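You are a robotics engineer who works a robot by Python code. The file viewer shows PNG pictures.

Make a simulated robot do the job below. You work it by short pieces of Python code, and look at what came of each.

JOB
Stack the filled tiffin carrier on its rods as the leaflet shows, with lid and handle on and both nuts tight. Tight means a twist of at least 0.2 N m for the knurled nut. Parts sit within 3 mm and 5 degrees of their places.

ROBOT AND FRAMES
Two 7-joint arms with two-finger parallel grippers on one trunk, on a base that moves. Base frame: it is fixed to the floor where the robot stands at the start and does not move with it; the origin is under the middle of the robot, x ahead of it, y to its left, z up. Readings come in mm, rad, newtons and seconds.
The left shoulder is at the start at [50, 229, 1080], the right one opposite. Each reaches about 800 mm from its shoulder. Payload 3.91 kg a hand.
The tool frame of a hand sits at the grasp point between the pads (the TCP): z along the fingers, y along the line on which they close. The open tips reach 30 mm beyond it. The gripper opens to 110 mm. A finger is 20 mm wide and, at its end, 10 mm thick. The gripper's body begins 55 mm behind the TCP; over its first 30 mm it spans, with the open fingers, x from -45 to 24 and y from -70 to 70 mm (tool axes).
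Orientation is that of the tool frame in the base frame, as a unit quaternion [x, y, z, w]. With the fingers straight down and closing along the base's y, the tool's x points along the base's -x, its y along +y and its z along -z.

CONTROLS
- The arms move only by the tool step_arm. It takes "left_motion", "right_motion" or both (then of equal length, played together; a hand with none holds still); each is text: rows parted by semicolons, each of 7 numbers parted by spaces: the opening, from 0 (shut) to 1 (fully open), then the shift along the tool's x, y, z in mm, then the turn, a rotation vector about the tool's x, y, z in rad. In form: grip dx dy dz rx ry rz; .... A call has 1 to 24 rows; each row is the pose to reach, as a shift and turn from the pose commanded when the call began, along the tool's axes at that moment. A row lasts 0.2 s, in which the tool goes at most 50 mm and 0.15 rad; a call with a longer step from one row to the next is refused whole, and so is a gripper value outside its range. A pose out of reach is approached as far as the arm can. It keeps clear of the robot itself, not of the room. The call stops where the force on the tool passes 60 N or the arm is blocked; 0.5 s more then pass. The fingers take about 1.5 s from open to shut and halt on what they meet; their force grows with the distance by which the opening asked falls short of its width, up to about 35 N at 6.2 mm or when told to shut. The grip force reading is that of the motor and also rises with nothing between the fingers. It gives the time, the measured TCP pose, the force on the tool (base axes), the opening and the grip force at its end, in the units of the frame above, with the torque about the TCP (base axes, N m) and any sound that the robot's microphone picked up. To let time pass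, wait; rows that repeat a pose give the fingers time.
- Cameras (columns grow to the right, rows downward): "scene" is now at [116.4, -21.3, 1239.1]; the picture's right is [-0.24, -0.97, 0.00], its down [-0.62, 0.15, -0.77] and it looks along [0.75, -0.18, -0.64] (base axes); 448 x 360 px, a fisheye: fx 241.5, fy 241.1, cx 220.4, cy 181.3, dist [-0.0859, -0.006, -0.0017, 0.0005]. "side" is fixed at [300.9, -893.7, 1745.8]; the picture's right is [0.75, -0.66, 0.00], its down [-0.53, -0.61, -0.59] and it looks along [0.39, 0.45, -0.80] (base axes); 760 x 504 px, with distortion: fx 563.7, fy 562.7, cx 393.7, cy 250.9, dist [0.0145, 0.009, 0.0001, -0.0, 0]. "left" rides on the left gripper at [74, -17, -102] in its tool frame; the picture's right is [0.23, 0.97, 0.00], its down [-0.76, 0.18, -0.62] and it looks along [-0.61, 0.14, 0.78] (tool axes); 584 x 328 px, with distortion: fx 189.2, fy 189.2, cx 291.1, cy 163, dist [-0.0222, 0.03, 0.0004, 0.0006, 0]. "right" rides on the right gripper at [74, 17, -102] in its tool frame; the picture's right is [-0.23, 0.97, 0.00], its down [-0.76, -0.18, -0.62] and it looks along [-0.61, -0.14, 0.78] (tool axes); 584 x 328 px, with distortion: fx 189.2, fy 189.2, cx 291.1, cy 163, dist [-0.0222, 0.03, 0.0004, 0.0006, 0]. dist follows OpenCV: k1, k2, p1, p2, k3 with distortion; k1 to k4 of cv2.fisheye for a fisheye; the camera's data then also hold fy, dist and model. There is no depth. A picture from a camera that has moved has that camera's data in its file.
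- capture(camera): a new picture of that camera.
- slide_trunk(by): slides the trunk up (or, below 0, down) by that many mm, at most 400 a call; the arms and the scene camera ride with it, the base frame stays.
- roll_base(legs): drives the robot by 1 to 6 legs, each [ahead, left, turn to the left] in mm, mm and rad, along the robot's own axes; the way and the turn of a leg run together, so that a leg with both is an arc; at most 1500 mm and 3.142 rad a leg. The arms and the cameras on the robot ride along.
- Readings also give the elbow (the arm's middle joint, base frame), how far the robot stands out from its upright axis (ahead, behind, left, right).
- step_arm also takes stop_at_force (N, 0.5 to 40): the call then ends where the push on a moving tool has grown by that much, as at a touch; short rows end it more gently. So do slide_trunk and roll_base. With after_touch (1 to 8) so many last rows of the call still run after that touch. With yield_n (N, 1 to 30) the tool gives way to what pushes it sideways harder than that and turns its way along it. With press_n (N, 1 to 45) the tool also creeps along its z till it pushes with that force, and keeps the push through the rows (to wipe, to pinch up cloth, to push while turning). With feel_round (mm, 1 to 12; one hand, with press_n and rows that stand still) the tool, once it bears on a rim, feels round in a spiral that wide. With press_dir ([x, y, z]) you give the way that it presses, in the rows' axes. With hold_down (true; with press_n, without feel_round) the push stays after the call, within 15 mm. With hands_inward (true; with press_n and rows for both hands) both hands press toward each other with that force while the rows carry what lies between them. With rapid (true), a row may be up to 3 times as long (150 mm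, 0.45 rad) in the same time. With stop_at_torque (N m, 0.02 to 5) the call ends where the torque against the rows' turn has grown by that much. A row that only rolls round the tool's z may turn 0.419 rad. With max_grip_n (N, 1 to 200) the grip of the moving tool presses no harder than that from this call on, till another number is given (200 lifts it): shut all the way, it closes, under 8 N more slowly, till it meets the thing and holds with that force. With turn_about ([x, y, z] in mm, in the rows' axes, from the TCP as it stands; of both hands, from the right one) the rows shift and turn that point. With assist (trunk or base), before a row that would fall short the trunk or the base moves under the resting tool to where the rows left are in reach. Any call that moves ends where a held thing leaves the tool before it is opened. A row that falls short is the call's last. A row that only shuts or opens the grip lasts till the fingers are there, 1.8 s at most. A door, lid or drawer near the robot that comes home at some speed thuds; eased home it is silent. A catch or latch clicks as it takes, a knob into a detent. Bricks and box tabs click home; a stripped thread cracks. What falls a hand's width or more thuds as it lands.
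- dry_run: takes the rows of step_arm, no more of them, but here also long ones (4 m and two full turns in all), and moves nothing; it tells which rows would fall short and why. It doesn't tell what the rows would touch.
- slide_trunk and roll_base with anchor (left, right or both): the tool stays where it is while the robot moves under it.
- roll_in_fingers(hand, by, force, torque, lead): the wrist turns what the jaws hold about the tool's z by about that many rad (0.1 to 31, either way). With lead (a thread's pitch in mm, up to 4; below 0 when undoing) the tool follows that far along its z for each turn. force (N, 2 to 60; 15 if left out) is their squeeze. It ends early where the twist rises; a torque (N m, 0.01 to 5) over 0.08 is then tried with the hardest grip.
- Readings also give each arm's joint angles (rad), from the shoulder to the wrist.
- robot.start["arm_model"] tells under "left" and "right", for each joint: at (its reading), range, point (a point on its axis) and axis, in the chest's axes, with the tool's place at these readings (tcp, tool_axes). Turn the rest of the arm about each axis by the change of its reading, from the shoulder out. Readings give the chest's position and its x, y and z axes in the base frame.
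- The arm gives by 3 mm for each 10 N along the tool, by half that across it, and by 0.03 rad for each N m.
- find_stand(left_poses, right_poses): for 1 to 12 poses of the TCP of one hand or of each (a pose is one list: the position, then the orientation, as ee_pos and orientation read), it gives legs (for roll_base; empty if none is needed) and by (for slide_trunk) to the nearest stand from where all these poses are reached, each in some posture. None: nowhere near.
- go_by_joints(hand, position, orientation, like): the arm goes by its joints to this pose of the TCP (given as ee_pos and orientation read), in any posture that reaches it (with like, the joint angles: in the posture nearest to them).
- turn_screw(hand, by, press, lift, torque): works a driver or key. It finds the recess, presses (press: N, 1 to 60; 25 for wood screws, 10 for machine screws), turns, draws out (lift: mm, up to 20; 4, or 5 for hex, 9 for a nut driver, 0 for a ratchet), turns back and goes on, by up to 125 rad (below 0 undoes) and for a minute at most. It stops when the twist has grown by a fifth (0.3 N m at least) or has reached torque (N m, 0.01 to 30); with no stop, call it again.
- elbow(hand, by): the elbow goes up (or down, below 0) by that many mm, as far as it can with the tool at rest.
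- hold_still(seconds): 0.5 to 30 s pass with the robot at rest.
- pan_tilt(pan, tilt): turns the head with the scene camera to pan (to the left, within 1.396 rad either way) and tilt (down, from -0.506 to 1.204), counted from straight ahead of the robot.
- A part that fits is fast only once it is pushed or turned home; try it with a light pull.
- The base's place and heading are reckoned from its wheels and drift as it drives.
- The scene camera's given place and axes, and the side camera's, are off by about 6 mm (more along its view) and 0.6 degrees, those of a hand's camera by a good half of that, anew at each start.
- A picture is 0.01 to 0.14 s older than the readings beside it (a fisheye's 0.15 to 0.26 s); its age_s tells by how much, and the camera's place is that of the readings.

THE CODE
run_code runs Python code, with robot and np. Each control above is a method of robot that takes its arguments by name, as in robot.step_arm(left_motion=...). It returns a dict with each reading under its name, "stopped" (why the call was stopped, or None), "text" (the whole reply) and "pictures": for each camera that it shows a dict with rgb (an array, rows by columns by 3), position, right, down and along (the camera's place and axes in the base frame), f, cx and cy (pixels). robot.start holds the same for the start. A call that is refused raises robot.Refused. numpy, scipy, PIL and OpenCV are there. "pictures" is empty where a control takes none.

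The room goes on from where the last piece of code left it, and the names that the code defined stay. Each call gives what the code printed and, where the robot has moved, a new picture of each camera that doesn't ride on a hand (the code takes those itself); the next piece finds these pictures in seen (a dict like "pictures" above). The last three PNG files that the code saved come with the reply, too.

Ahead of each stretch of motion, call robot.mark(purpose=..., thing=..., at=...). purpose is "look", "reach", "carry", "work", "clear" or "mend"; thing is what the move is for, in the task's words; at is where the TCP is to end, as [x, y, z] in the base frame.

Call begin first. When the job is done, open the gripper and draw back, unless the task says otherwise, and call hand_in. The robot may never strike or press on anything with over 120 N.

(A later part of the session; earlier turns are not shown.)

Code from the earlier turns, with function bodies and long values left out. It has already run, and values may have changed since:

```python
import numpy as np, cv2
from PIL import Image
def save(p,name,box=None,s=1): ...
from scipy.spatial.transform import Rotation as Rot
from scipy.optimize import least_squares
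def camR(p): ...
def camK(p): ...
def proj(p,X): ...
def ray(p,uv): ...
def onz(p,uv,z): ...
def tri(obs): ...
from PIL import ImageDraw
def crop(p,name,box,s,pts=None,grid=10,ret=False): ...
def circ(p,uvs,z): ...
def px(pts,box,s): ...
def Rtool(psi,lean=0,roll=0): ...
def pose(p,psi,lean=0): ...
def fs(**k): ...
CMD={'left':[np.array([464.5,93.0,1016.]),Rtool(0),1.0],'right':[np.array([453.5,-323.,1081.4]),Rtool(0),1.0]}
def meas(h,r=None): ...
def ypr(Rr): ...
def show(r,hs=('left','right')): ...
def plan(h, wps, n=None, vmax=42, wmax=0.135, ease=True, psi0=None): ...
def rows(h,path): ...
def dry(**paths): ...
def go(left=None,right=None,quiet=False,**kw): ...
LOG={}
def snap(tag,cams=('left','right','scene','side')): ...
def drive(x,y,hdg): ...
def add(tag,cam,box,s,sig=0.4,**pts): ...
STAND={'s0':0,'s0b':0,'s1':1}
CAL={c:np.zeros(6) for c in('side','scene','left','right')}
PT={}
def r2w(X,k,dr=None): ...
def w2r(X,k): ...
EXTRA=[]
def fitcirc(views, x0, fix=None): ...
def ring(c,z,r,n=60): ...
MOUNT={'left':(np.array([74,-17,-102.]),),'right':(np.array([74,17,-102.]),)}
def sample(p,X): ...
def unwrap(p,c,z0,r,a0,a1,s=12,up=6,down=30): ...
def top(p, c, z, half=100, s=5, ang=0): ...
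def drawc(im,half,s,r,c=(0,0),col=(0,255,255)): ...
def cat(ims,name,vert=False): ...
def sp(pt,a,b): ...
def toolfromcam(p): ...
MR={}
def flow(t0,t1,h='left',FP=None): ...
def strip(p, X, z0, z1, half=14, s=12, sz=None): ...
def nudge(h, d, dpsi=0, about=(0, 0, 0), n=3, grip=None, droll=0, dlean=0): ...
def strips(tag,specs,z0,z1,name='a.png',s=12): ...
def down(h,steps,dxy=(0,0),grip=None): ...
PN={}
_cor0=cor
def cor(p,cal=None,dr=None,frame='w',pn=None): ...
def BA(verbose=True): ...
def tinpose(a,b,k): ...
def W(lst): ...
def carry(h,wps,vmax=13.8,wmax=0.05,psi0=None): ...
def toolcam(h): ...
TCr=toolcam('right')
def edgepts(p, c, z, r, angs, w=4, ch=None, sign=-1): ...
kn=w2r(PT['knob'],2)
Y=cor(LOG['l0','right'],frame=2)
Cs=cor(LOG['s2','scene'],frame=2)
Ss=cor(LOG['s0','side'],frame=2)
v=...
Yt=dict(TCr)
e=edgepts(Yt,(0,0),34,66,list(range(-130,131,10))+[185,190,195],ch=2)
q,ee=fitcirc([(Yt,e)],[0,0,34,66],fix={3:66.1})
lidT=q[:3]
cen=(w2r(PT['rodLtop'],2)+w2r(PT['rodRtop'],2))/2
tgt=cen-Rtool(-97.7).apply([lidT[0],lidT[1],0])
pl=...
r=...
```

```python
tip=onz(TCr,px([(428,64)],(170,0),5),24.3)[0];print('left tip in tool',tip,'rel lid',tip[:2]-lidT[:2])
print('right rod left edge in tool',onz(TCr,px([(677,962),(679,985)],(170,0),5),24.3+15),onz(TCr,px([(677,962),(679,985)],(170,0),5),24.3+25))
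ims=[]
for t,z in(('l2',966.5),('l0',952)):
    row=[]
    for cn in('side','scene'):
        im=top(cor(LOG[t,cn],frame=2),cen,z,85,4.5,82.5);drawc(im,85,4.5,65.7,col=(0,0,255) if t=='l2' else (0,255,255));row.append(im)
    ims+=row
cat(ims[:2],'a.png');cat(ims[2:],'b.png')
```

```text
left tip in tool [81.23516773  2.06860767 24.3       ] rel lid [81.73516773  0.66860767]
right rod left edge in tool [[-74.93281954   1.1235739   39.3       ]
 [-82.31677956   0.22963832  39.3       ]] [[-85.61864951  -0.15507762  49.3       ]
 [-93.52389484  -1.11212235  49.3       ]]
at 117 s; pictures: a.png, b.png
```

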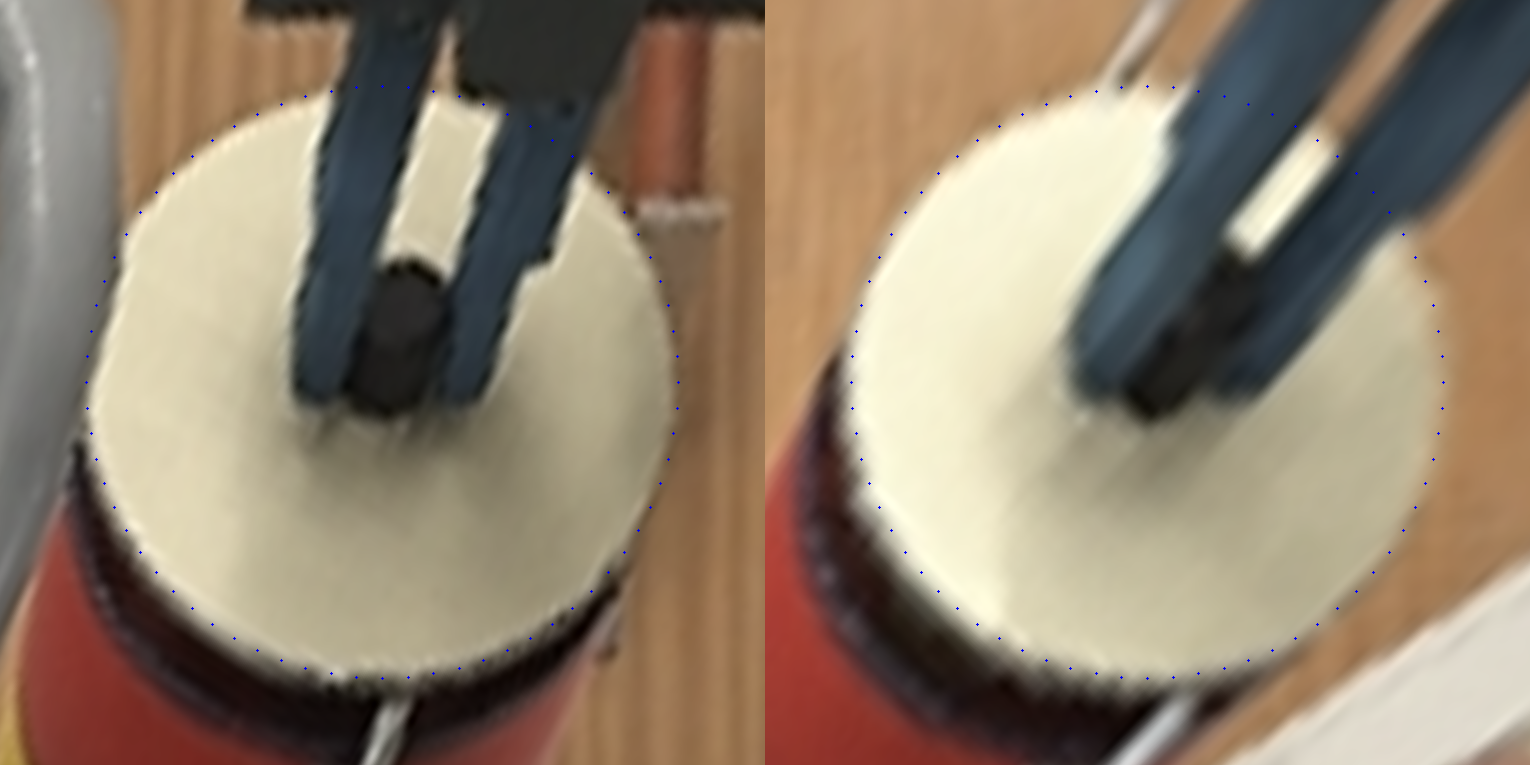

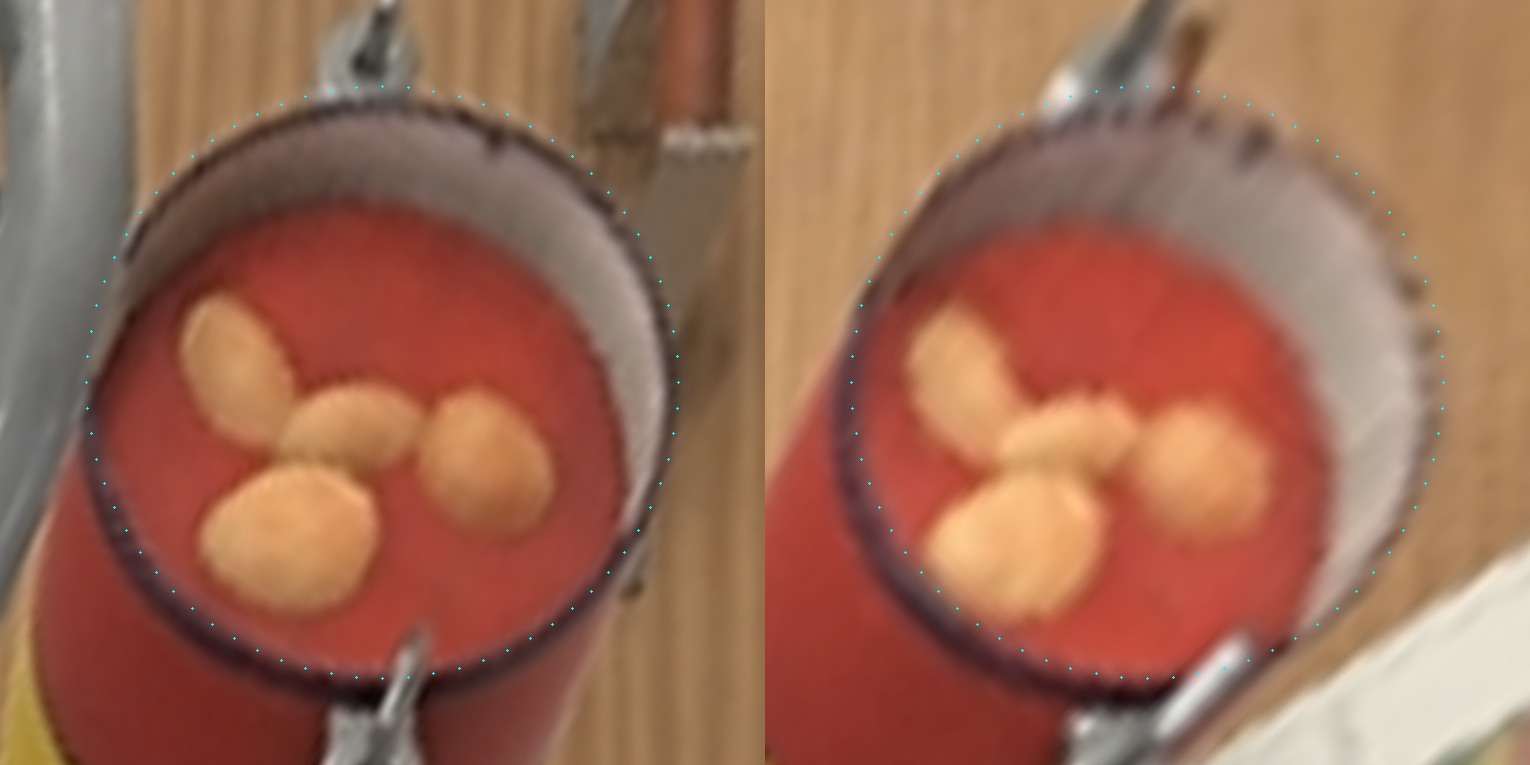

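```python
pl=[(p+np.array([0.2,0.5,0]),Q,g) for p,Q,g in down('right',[2.5,2.5]+[1.6]*9)]
robot.mark(purpose='carry',thing='lid',at=[658.4,-118.3,987])
r=go(right=pl,stop_at_force=6)
snap('l3');STAND['l3']=2
print(toolfromcam(LOG['l3','right'])[0])
crop(LOG['l3','right'],'r.png',(170,0,420,220),4)
crop(LOG['l3','side'],'a.png',(230,100,330,200),9)
crop(LOG['l3','scene'],'b.png',(140,120,240,220),9)
```

```text
t 119.4 stopped stopped in row 10 (right hand): the force on the tool changed by as much as was asked; the commanded pose now lies on the row's line, as far along as the tool got base [288.2, -487.0, 0.887] chest [289.4, -487.8, 1080.0]
right [ 658.8 -119.3  988.6] psi/lean/roll [-97.7    0.26  -0.23] cmd-meas [0. 0. 0.] [0. 0. 0.] F [-0.5, 0.6, 0.1] T [0.02, 0.01, 0.01] w 20.8 34.4 elb [739.6, -406.9, 1146.5] q [1.791, 0.272, -1.592, 1.283, -1.382, 1.667, 0.463]
  > right joints allow a turn about the tool's z of: [2.618, -3.491]
  > stopped in row 10 (right hand): the force on the tool changed by as much as was asked; the commanded pose now lies on the row's line, as far along as the tool got
[ 660.11341344 -119.42637536  987.75223266]
at 119 s; pictures: scene, side, r.png, a.png, b.png
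```

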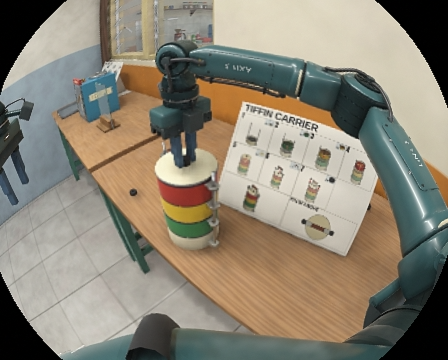

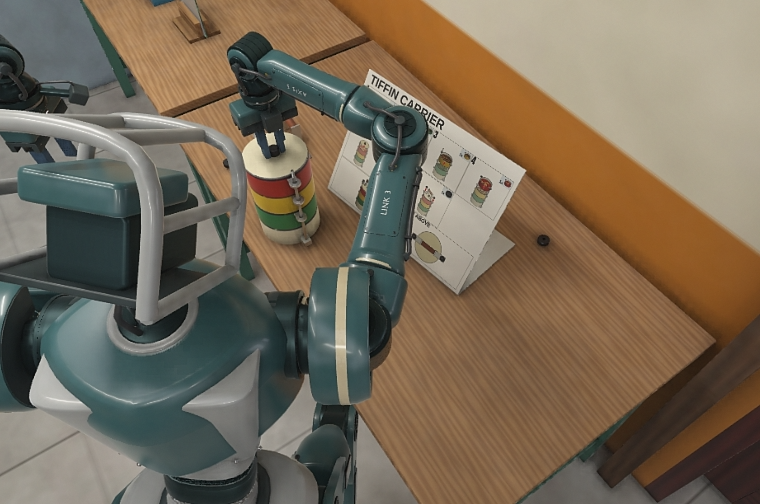

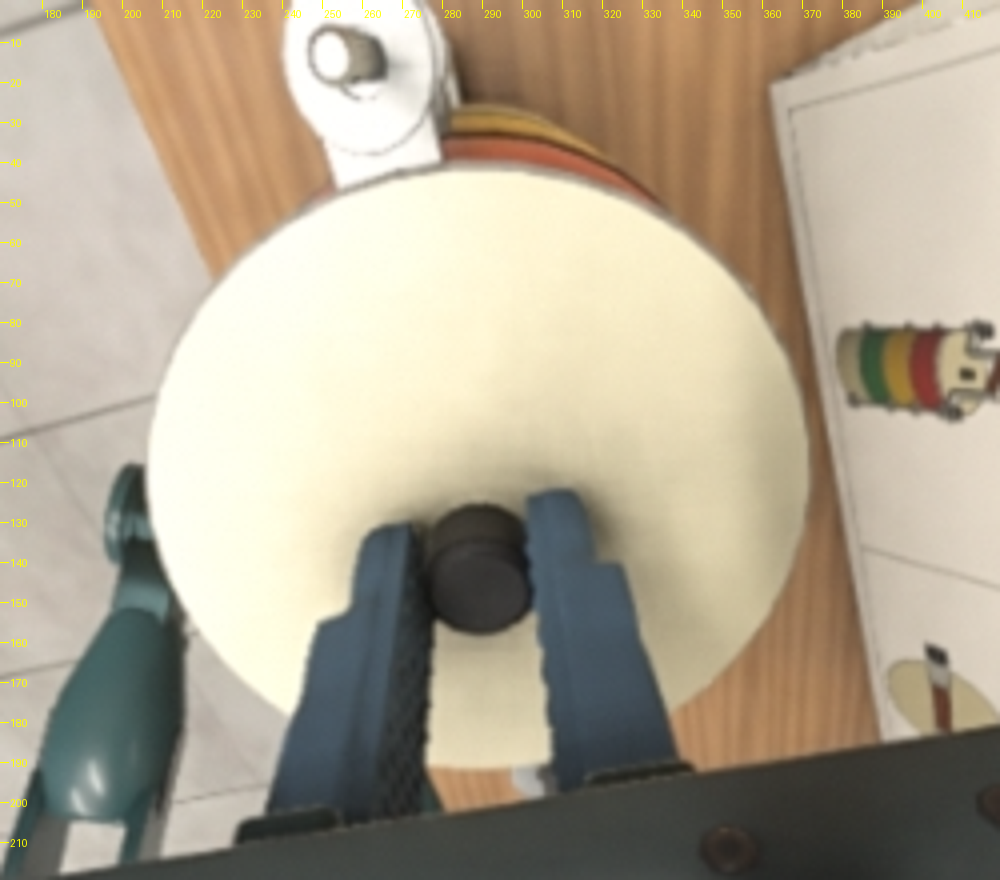

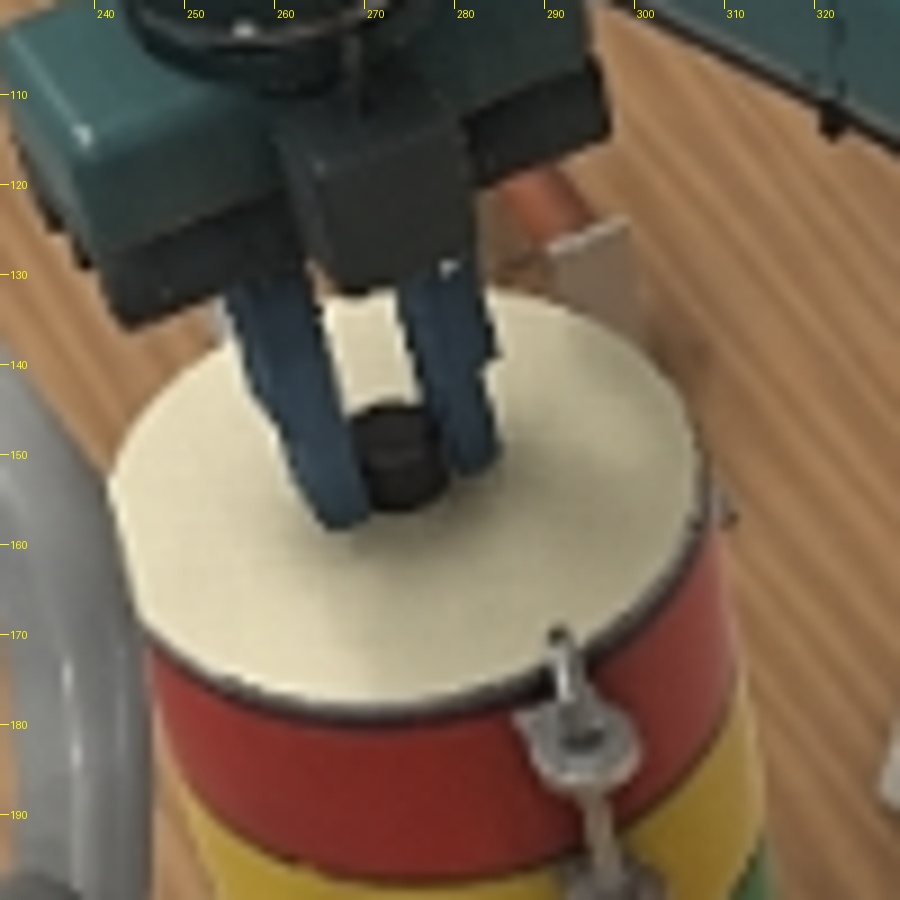

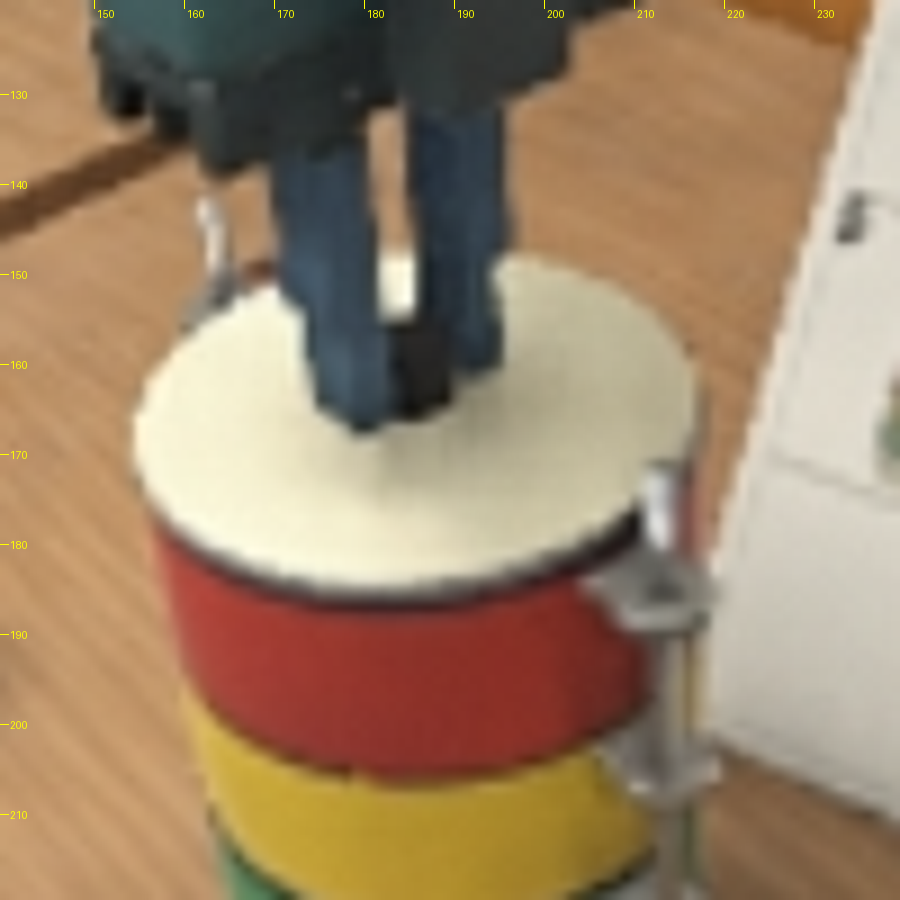

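```python
def unwrap2(p,c,r,a0,a1,z0,z1,s=4):
    a=np.radians(np.linspace(a0,a1,600));z=z1-np.arange(int((z1-z0)*s))/s
    X=np.stack(np.broadcast_arrays(c[0]+r*np.cos(a)[None],c[1]+r*np.sin(a)[None],z[:,None]),-1)
    im=Image.fromarray(sample(p,X));d=ImageDraw.Draw(im)
    for k in range(int(z0//10+1)*10,int(z1),10): d.line([(290,(z1-k)*s),(300,(z1-k)*s)],fill=(0,255,255));d.text((302,(z1-k)*s-5),str(k),fill=(0,255,255))
    return im
cat([unwrap2(cor(LOG[t,cn],frame=2),cen,65.5,a-60,a+60,730,970) for t,cn,a in(('l0','side',245),('l3','side',245),('l3','scene',230))],'a.png')
print(w2r(PT['nut2'],2))
dry(right=W([([660,-122,1030],-97.7,0.35),([700,-300,1040],-85,0.35),([800,-520,1010],-55,0.35),([950,-660,940],-30,0.35),([1040,-600,890],-25,0.35),([1050,-537,845],-25,0.35),([1050,-537,770],-25,0.35)]))
```

```text
[1051.629175   -536.51790496  753.53674158]
every row is in reach
at 119 s; pictures: scene, side, a.png
```

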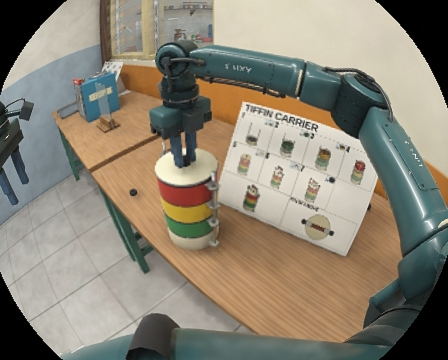

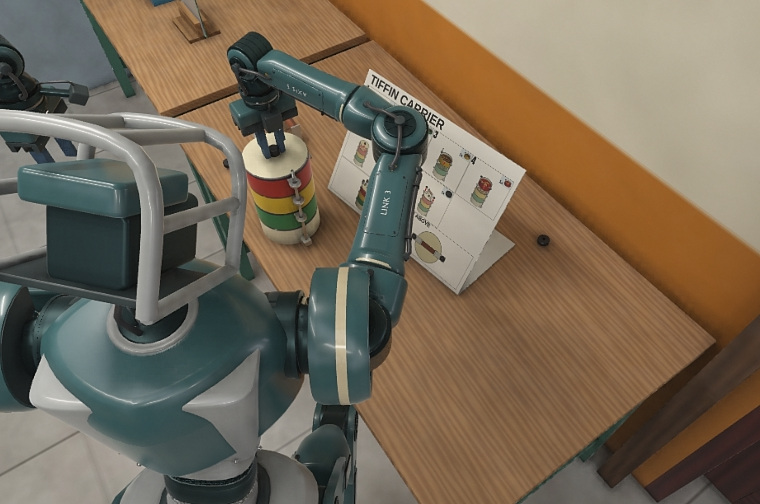

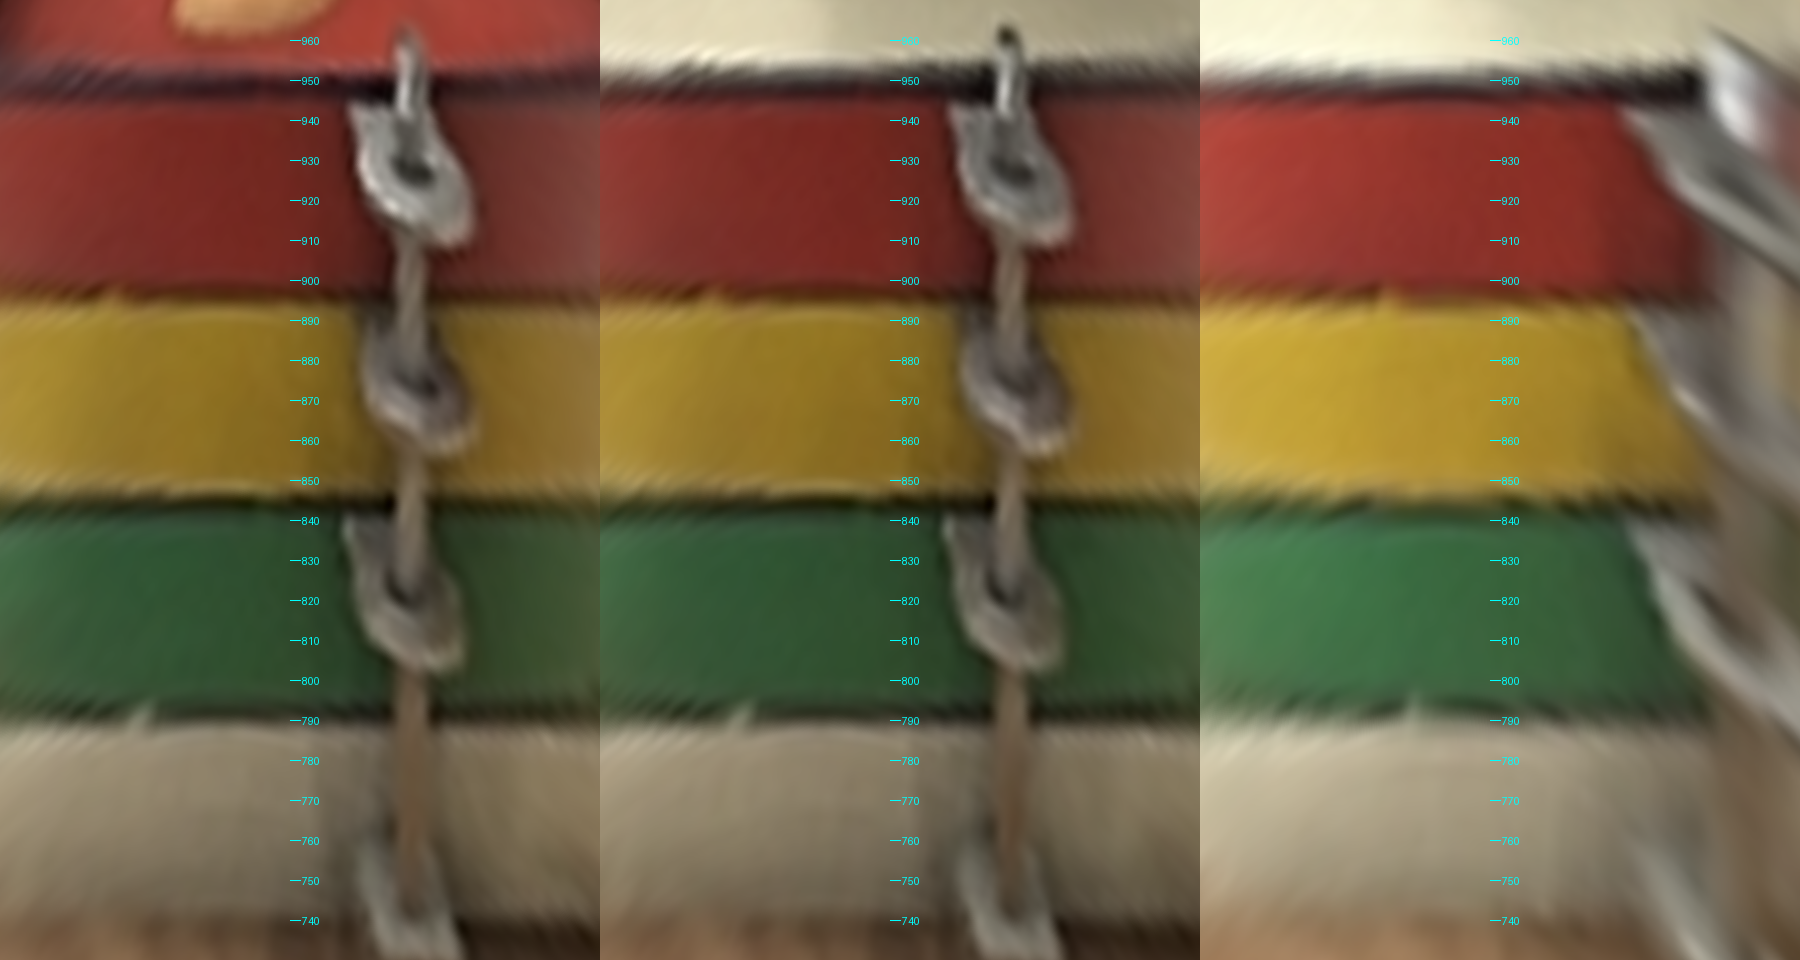

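```python
p,Q,_=CMD['right'];CMD['right'][2]=0.32
tgt=[1051.6,-536.5,845]
pl=[(p,Q,0.32)]+plan('right',[([662,-126,1022],-97,0,0,0.32),([700,-290,1040],-85,0,0,0.34),([800,-525,1015],-50,0,0,0.36),([930,-630,955],-20,0,0,0.36),([1028,-590,882],-6,0,0,0.36),(tgt,-3,0,0,0.36)],vmax=45)
print(len(pl))
rr=robot.dry_run(right_motion=rows('right',pl));print(rr['text'])
if 'every row' in rr['text']:
    robot.mark(purpose='reach',thing='knurled nut',at=tgt)
    r=go(right=pl)
    snap('n0');STAND['n0']=2
    crop(LOG['n0','right'],'r.png',(230,60,360,190),8)
    save(LOG['n0','right'],'b.png',None,2)
    crop(LOG['n0','side'],'a.png',(230,110,340,260),7)
```

```text
22
every row is in reach
t 124.5 stopped None base [288.2, -487.0, 0.887] chest [289.9, -489.0, 1081.3]
right [1050.  -538.3  845.2] psi/lean/roll [-3.32  0.1   0.46] cmd-meas [ 1.6  1.8 -0.2] [ 0.46 -0.13  0.32] F [-0.3, 0.5, 0.1] T [0.03, -0.01, 0.0] w 38.7 0.0 elb [795.6, -686.9, 1075.3] q [1.534, 1.251, -1.696, 0.979, -1.496, 1.436, -2.478]
  > right joints allow a turn about the tool's z of: [5.411, -0.524]
at 124 s; pictures: scene, side, r.png, b.png, a.png
```

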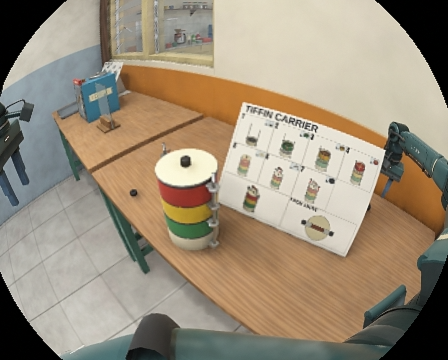

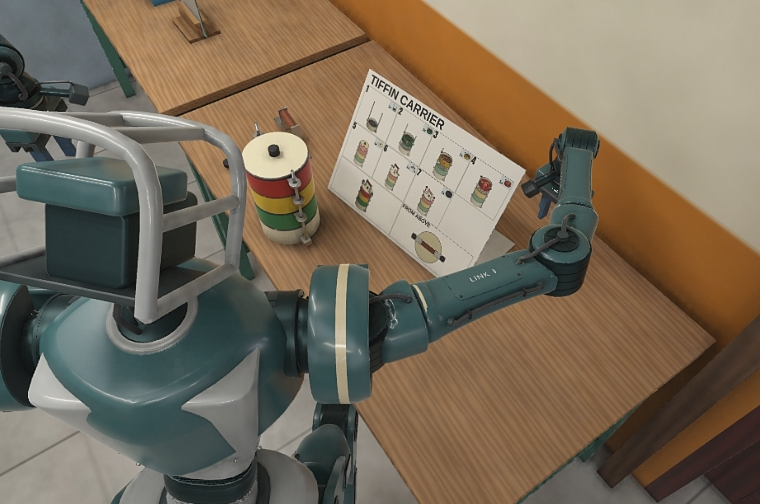

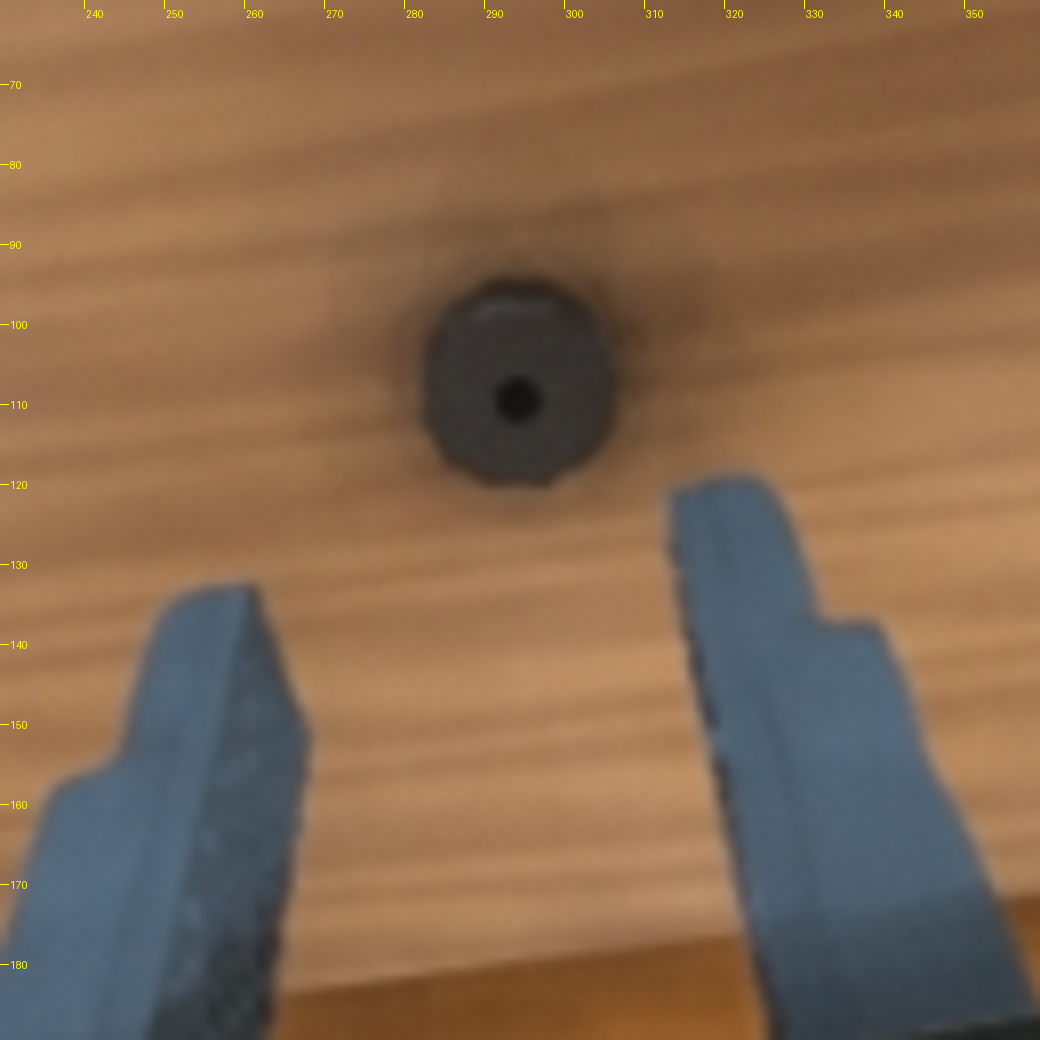

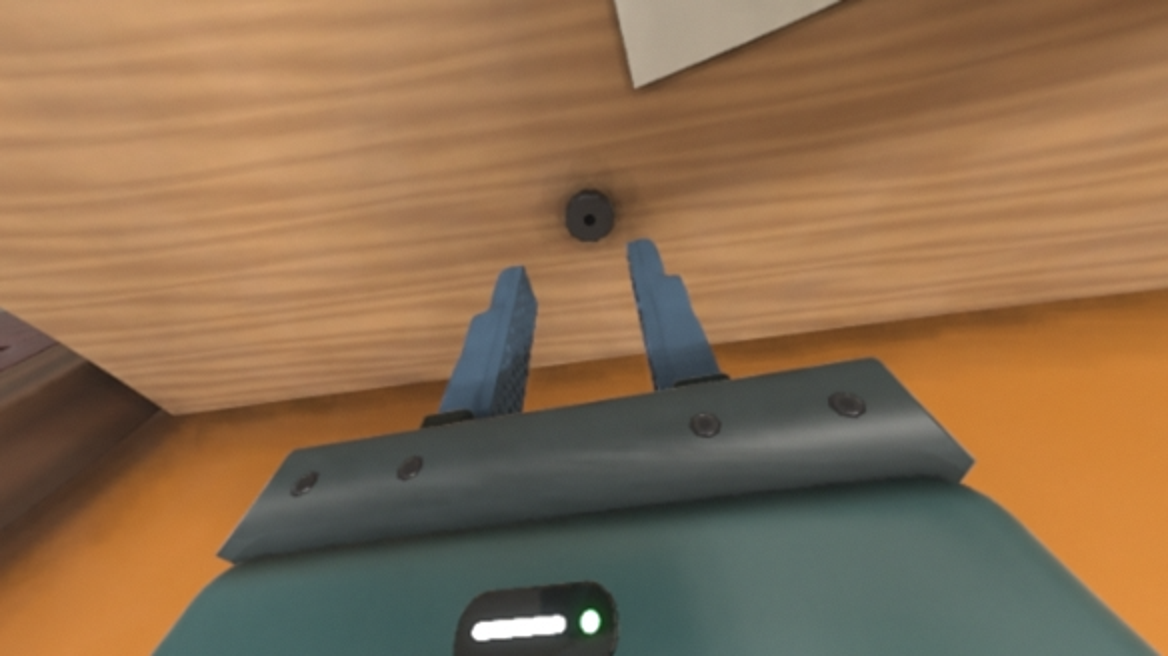

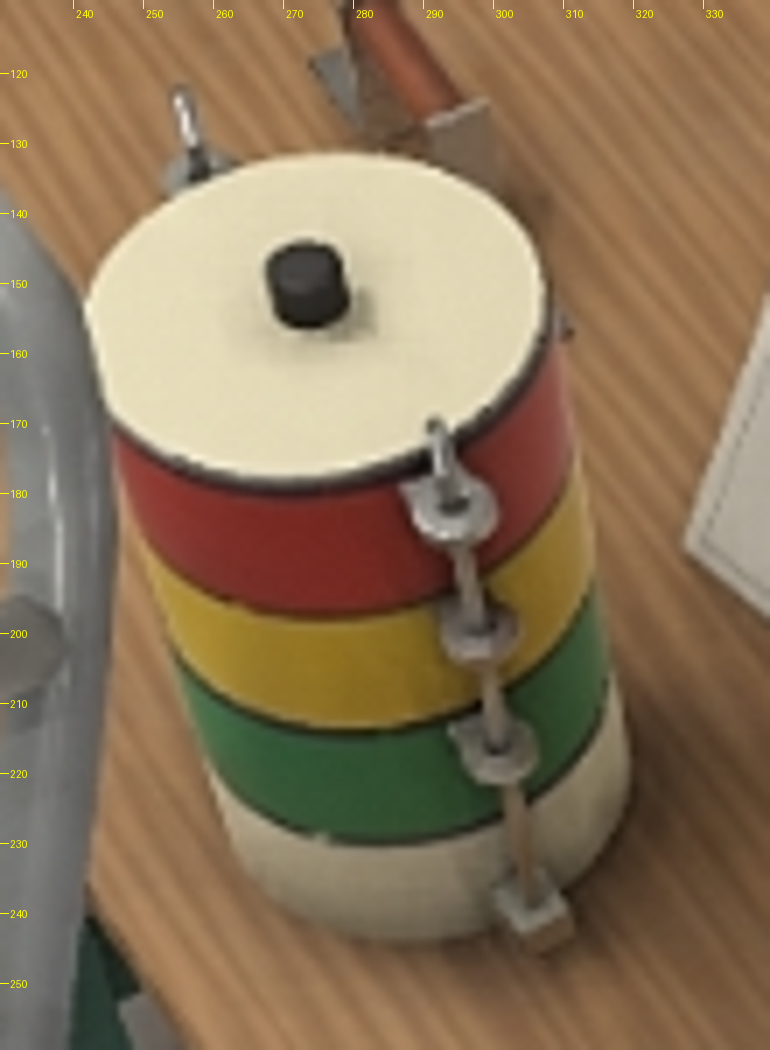

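```python
cat([crop(LOG['n0','right'],None,(240,110,340,165),12,ret=True)],'a.png')
cat([crop(LOG['s0','right'],None,(195,130,245,175),14,ret=True),crop(LOG['s0','right'],None,(345,100,395,145),14,ret=True)],'b.png')
cat([crop(LOG['s2','left'],None,(235,108,345,165),12,ret=True),crop(LOG['s0','left'],None,(195,100,245,145),13,ret=True),crop(LOG['s0','left'],None,(340,130,390,175),13,ret=True)][0:1]+[Image.fromarray(np.hstack([np.asarray(crop(LOG['s0','left'],None,(195,100,245,145),13,ret=True)),np.asarray(crop(LOG['s0','left'],None,(340,130,390,175),13,ret=True))]))],'c.png',True)
```

```text
at 124 s; pictures: a.png, b.png, c.png
```

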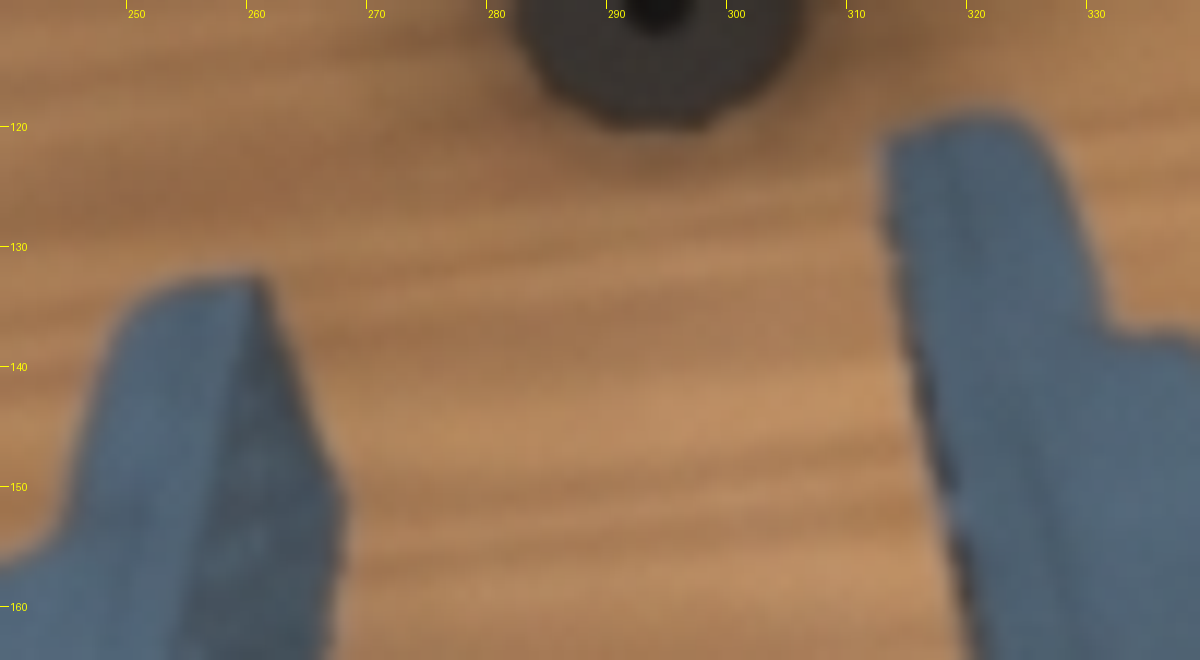

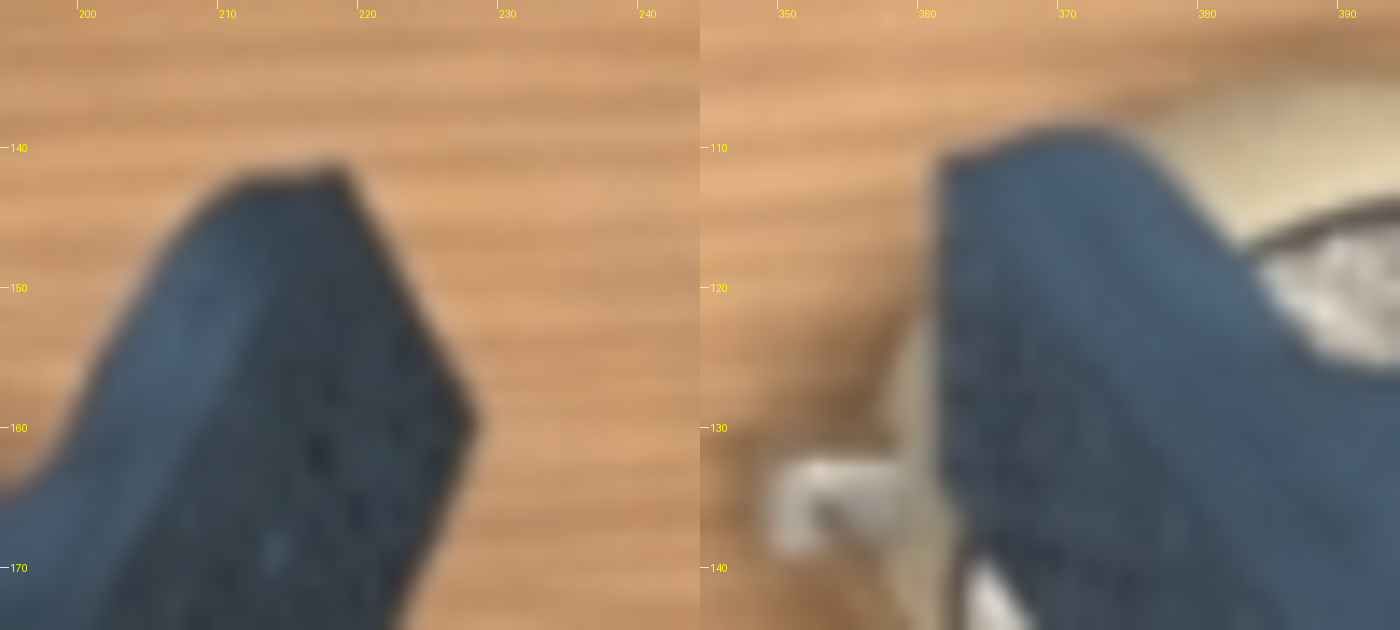

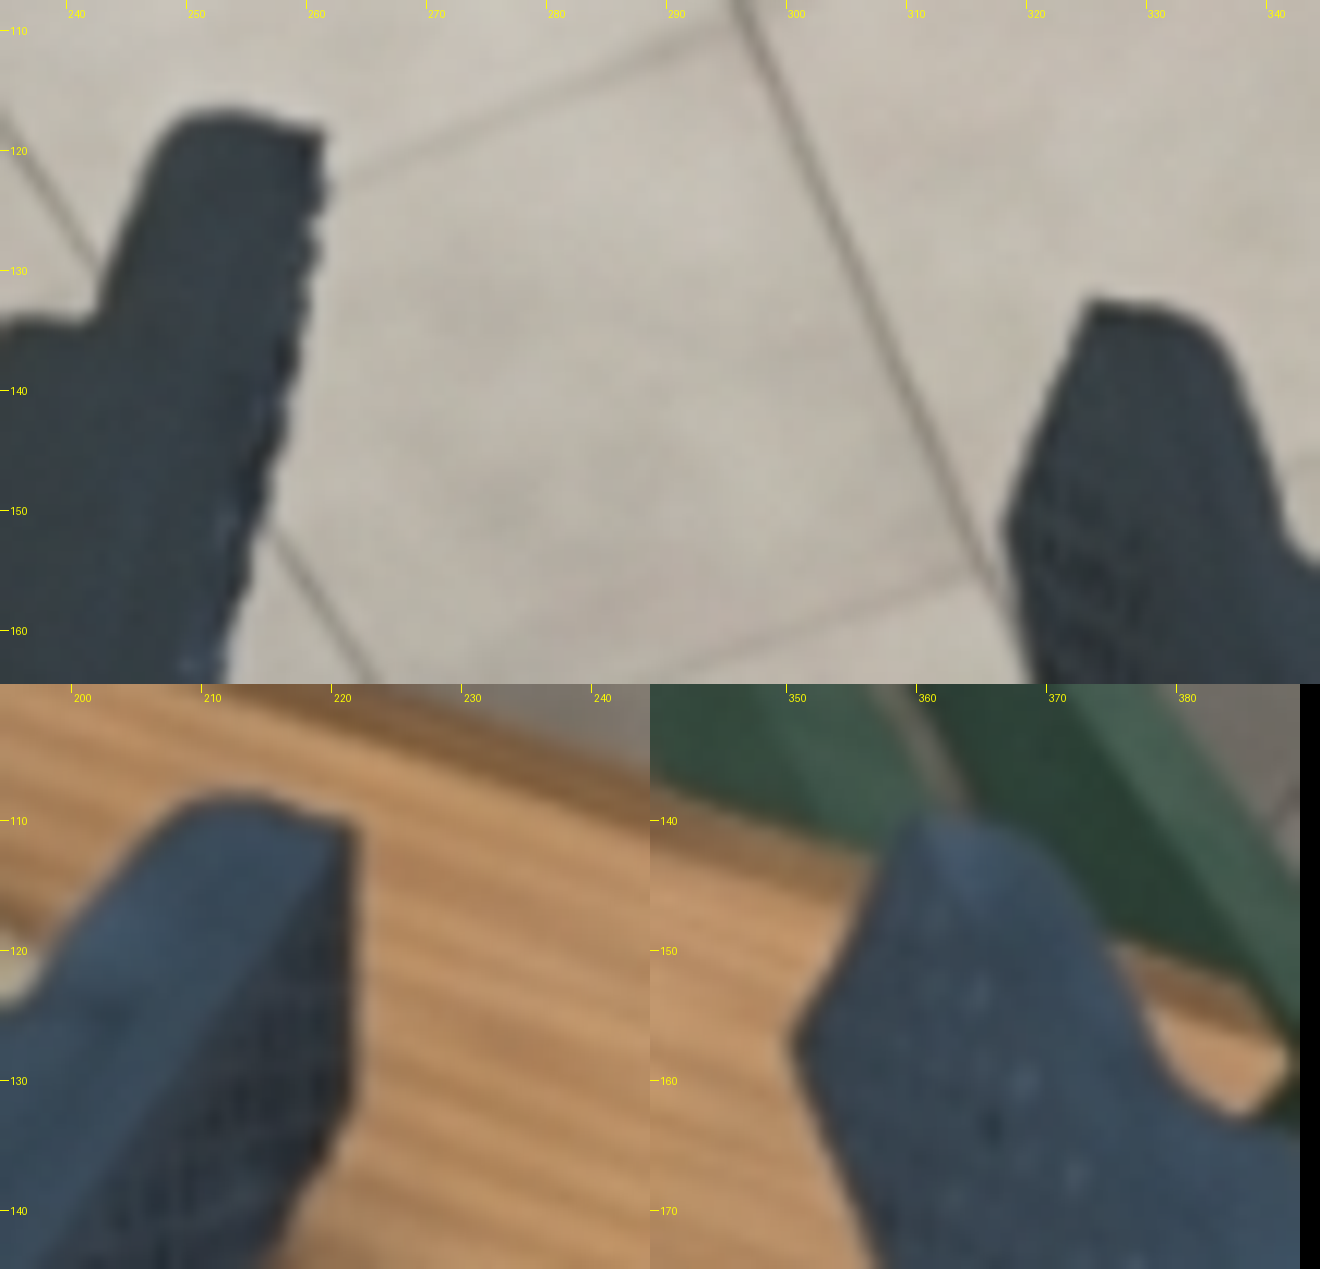

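```python
FC={'right':[(39.1,1,-1,px((264,270),(240,110),12)),(39.1,-1,-1,px((349,503),(240,110),12)),(39.1,1,1,px((878,135),(240,110),12)),
 (110,1,-1,px((347,158),(195,130),14)),(110,-1,-1,px((484,421),(195,130),14)),(110,1,1,px((232,152),(345,100),14)),(110,-1,1,px((238,480),(345,100),14))],
 'left':[(49.7,1,-1,px((326,126),(235,108),12)),(49.7,1,1,px((1087,293),(235,108),12)),(49.7,-1,1,px((1001,523),(235,108),12)),
 (110,1,-1,px((361,136),(195,100),13)),(110,-1,-1,px((360,419),(195,100),13)),(110,1,1,px((258,121),(340,130),13)),(110,-1,1,px((134,359),(340,130),13))]}
def toolcam(h,cal=None):
    p=dict(LOG['s0',h]);p['position']=MOUNT[h][0];p['right'],p['down'],p['along']=MR[h];p['tag']='s0'
    return _cor0(p,cal)
def fres(h,cal,f):
    X=[[sx*f[0],sy*(w/2+f[1]),f[2]] for w,sx,sy,_ in FC[h]]
    return (proj(toolcam(h,cal),X)-np.array([o[3] for o in FC[h]])).ravel()
for h in FC:
    s=least_squares(lambda x:np.r_[fres(h,CAL[h]+np.r_[x[:3]@MR[h].T,0,0,0],[x[3],x[4],30]),(x[3]-10)*.3,x[4]*.5],[0,0,0,10,0])
    print(h,s.x.round(2),s.fun.round(2))
FING=np.array([10,0,30.])
add('n0','right',(230,60),8,0.25,nut2=(518,399))
add('n0','right',(0,0),2,0.6,leafBack2=(636,88))
```

```text
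right [-1.47 -0.92  2.41  9.63  0.43] [-0.09 -0.28  0.16  0.26 -0.04  0.1  -0.18 -0.    0.15 -0.09  0.22  0.25 -0.21 -0.26 -0.11  0.21]
left [ 1.27 -0.5  -2.05  9.68  1.05] [ 0.25  0.19  0.14 -0.19 -0.14 -0.29 -0.01 -0.19 -0.17  0.14 -0.03  0.28 -0.07  0.04 -0.1   0.53]
at 124 s; pictures: none, as the robot has not moved
```

```python
PT['fing']=np.array([9.65,0.7,30.])
_c={}
def fextra(pt,cal):
    out=[]
    for h in FC:
        k=(h,cal[h].tobytes())
        if k not in _c: _c[k]=fres(h,cal[h],[9.65,0.7,30])/0.3
        out.append(_c[k])
    return np.concatenate(out)
EXTRA[5:]=[fextra]
s=BA()
TCr=toolcam('right');TCl=toolcam('left')
n2=w2r(PT['nut2'],2);print(n2,w2r(PT['nut1'],2))
pc,Qc=toolfromcam(LOG['n0','right']);pc=pc+PN['n0','right'][:3];print(pc,ypr(Qc),n2-pc)
print('lid check',fitcirc([(TCr,e[1:])],[0,0,34,66],fix={3:66.1})[0])
Y=cor(LOG['n0','right'],frame=2)
im=top(Y,n2,n2[2],20,20,180);drawc(im,20,20,13);drawc(im,20,20,3);im.save('a.png')
```

```text
side [ 1.3  1.5 -1.9] [-0.19  0.09 -0.13]
scene [ 3.   4.8 -3.3] [ 0.69  0.26 -0.21]
left [-0.6  0.1 -4.2] [ 0.17  0.04 -0.11]
right [-0.1 -1.7  0.5] [0.2  0.45 0.11]
drift 1 [-2.9 -2.9] 0.42
drift 2 [ 0.7 -0.8] -0.32
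cost 47.830472759529485 176
[(('g0', 'left', 'leafBL'), [-0.4, 1.0])]
[1053.40133258 -536.46576799  753.2473427 ] [648.16112163 129.74691161 753.27499695]
[1049.56452251 -539.80111099  845.74587516] [-3.26  0.14  0.55] [  3.83681007   3.33534301 -92.49853246]
lid check [-2.24 -0.56 35.24 66.1 ]
at 124 s; pictures: a.png
```

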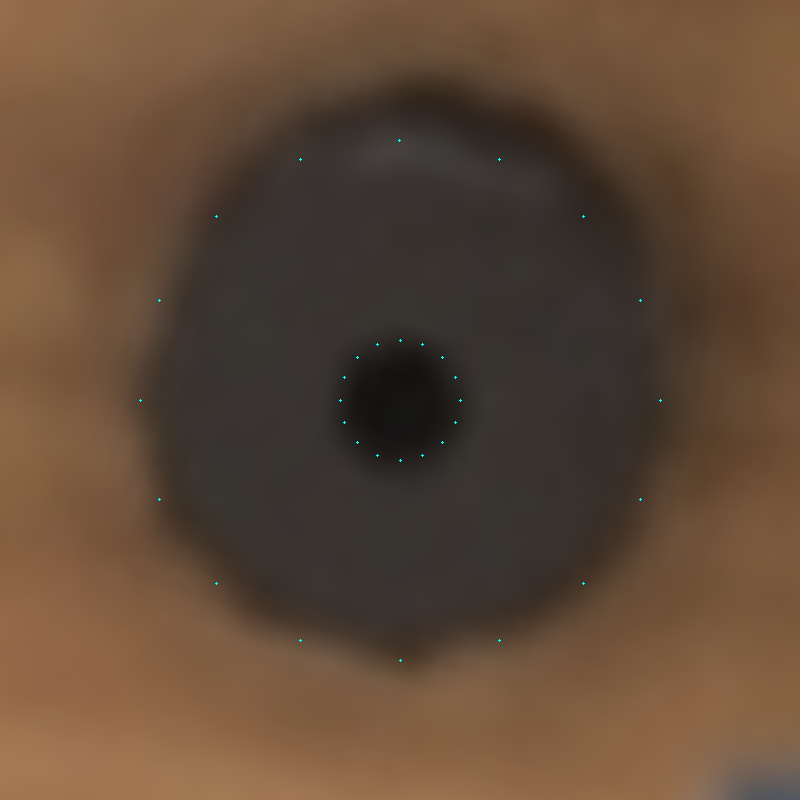

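```python
Qm=Rot.concatenate([Qc,meas('right')[1]]).mean()
CMD['right']=[pc.copy(),Qm,0.36]
tgt=[n2[0],n2[1],772.0]
robot.mark(purpose='reach',thing='knurled nut',at=tgt)
pl=plan('right',[([n2[0],n2[1],805],-3.3,0,0,0.35),(tgt,-3.3,0,0,0.33)],n=6)
r=go(right=pl)
snap('n1');STAND['n1']=2
crop(LOG['n1','right'],'r.png',(240,95,340,185),10)
print(toolfromcam(LOG['n1','right'])[0])
```

```text
t 126.1 stopped None base [288.2, -487.0, 0.887] chest [289.8, -489.0, 1081.3]
right [1055.2 -533.   771.5] psi/lean/roll [-3.21  0.23 -0.11] cmd-meas [-1.8 -3.5  0.5] [-0.12 -0.23 -0.09] F [0.2, 0.2, -0.1] T [0.0, 0.03, 0.04] w 36.7 0.0 elb [801.8, -666.5, 1047.2] q [1.347, 1.155, -1.698, 0.833, -1.407, 1.267, -2.548]
  > right joints allow a turn about the tool's z of: [5.585, -0.349]
[1055.97586704 -534.09948414  771.58417197]
at 126 s; pictures: scene, side, r.png
```

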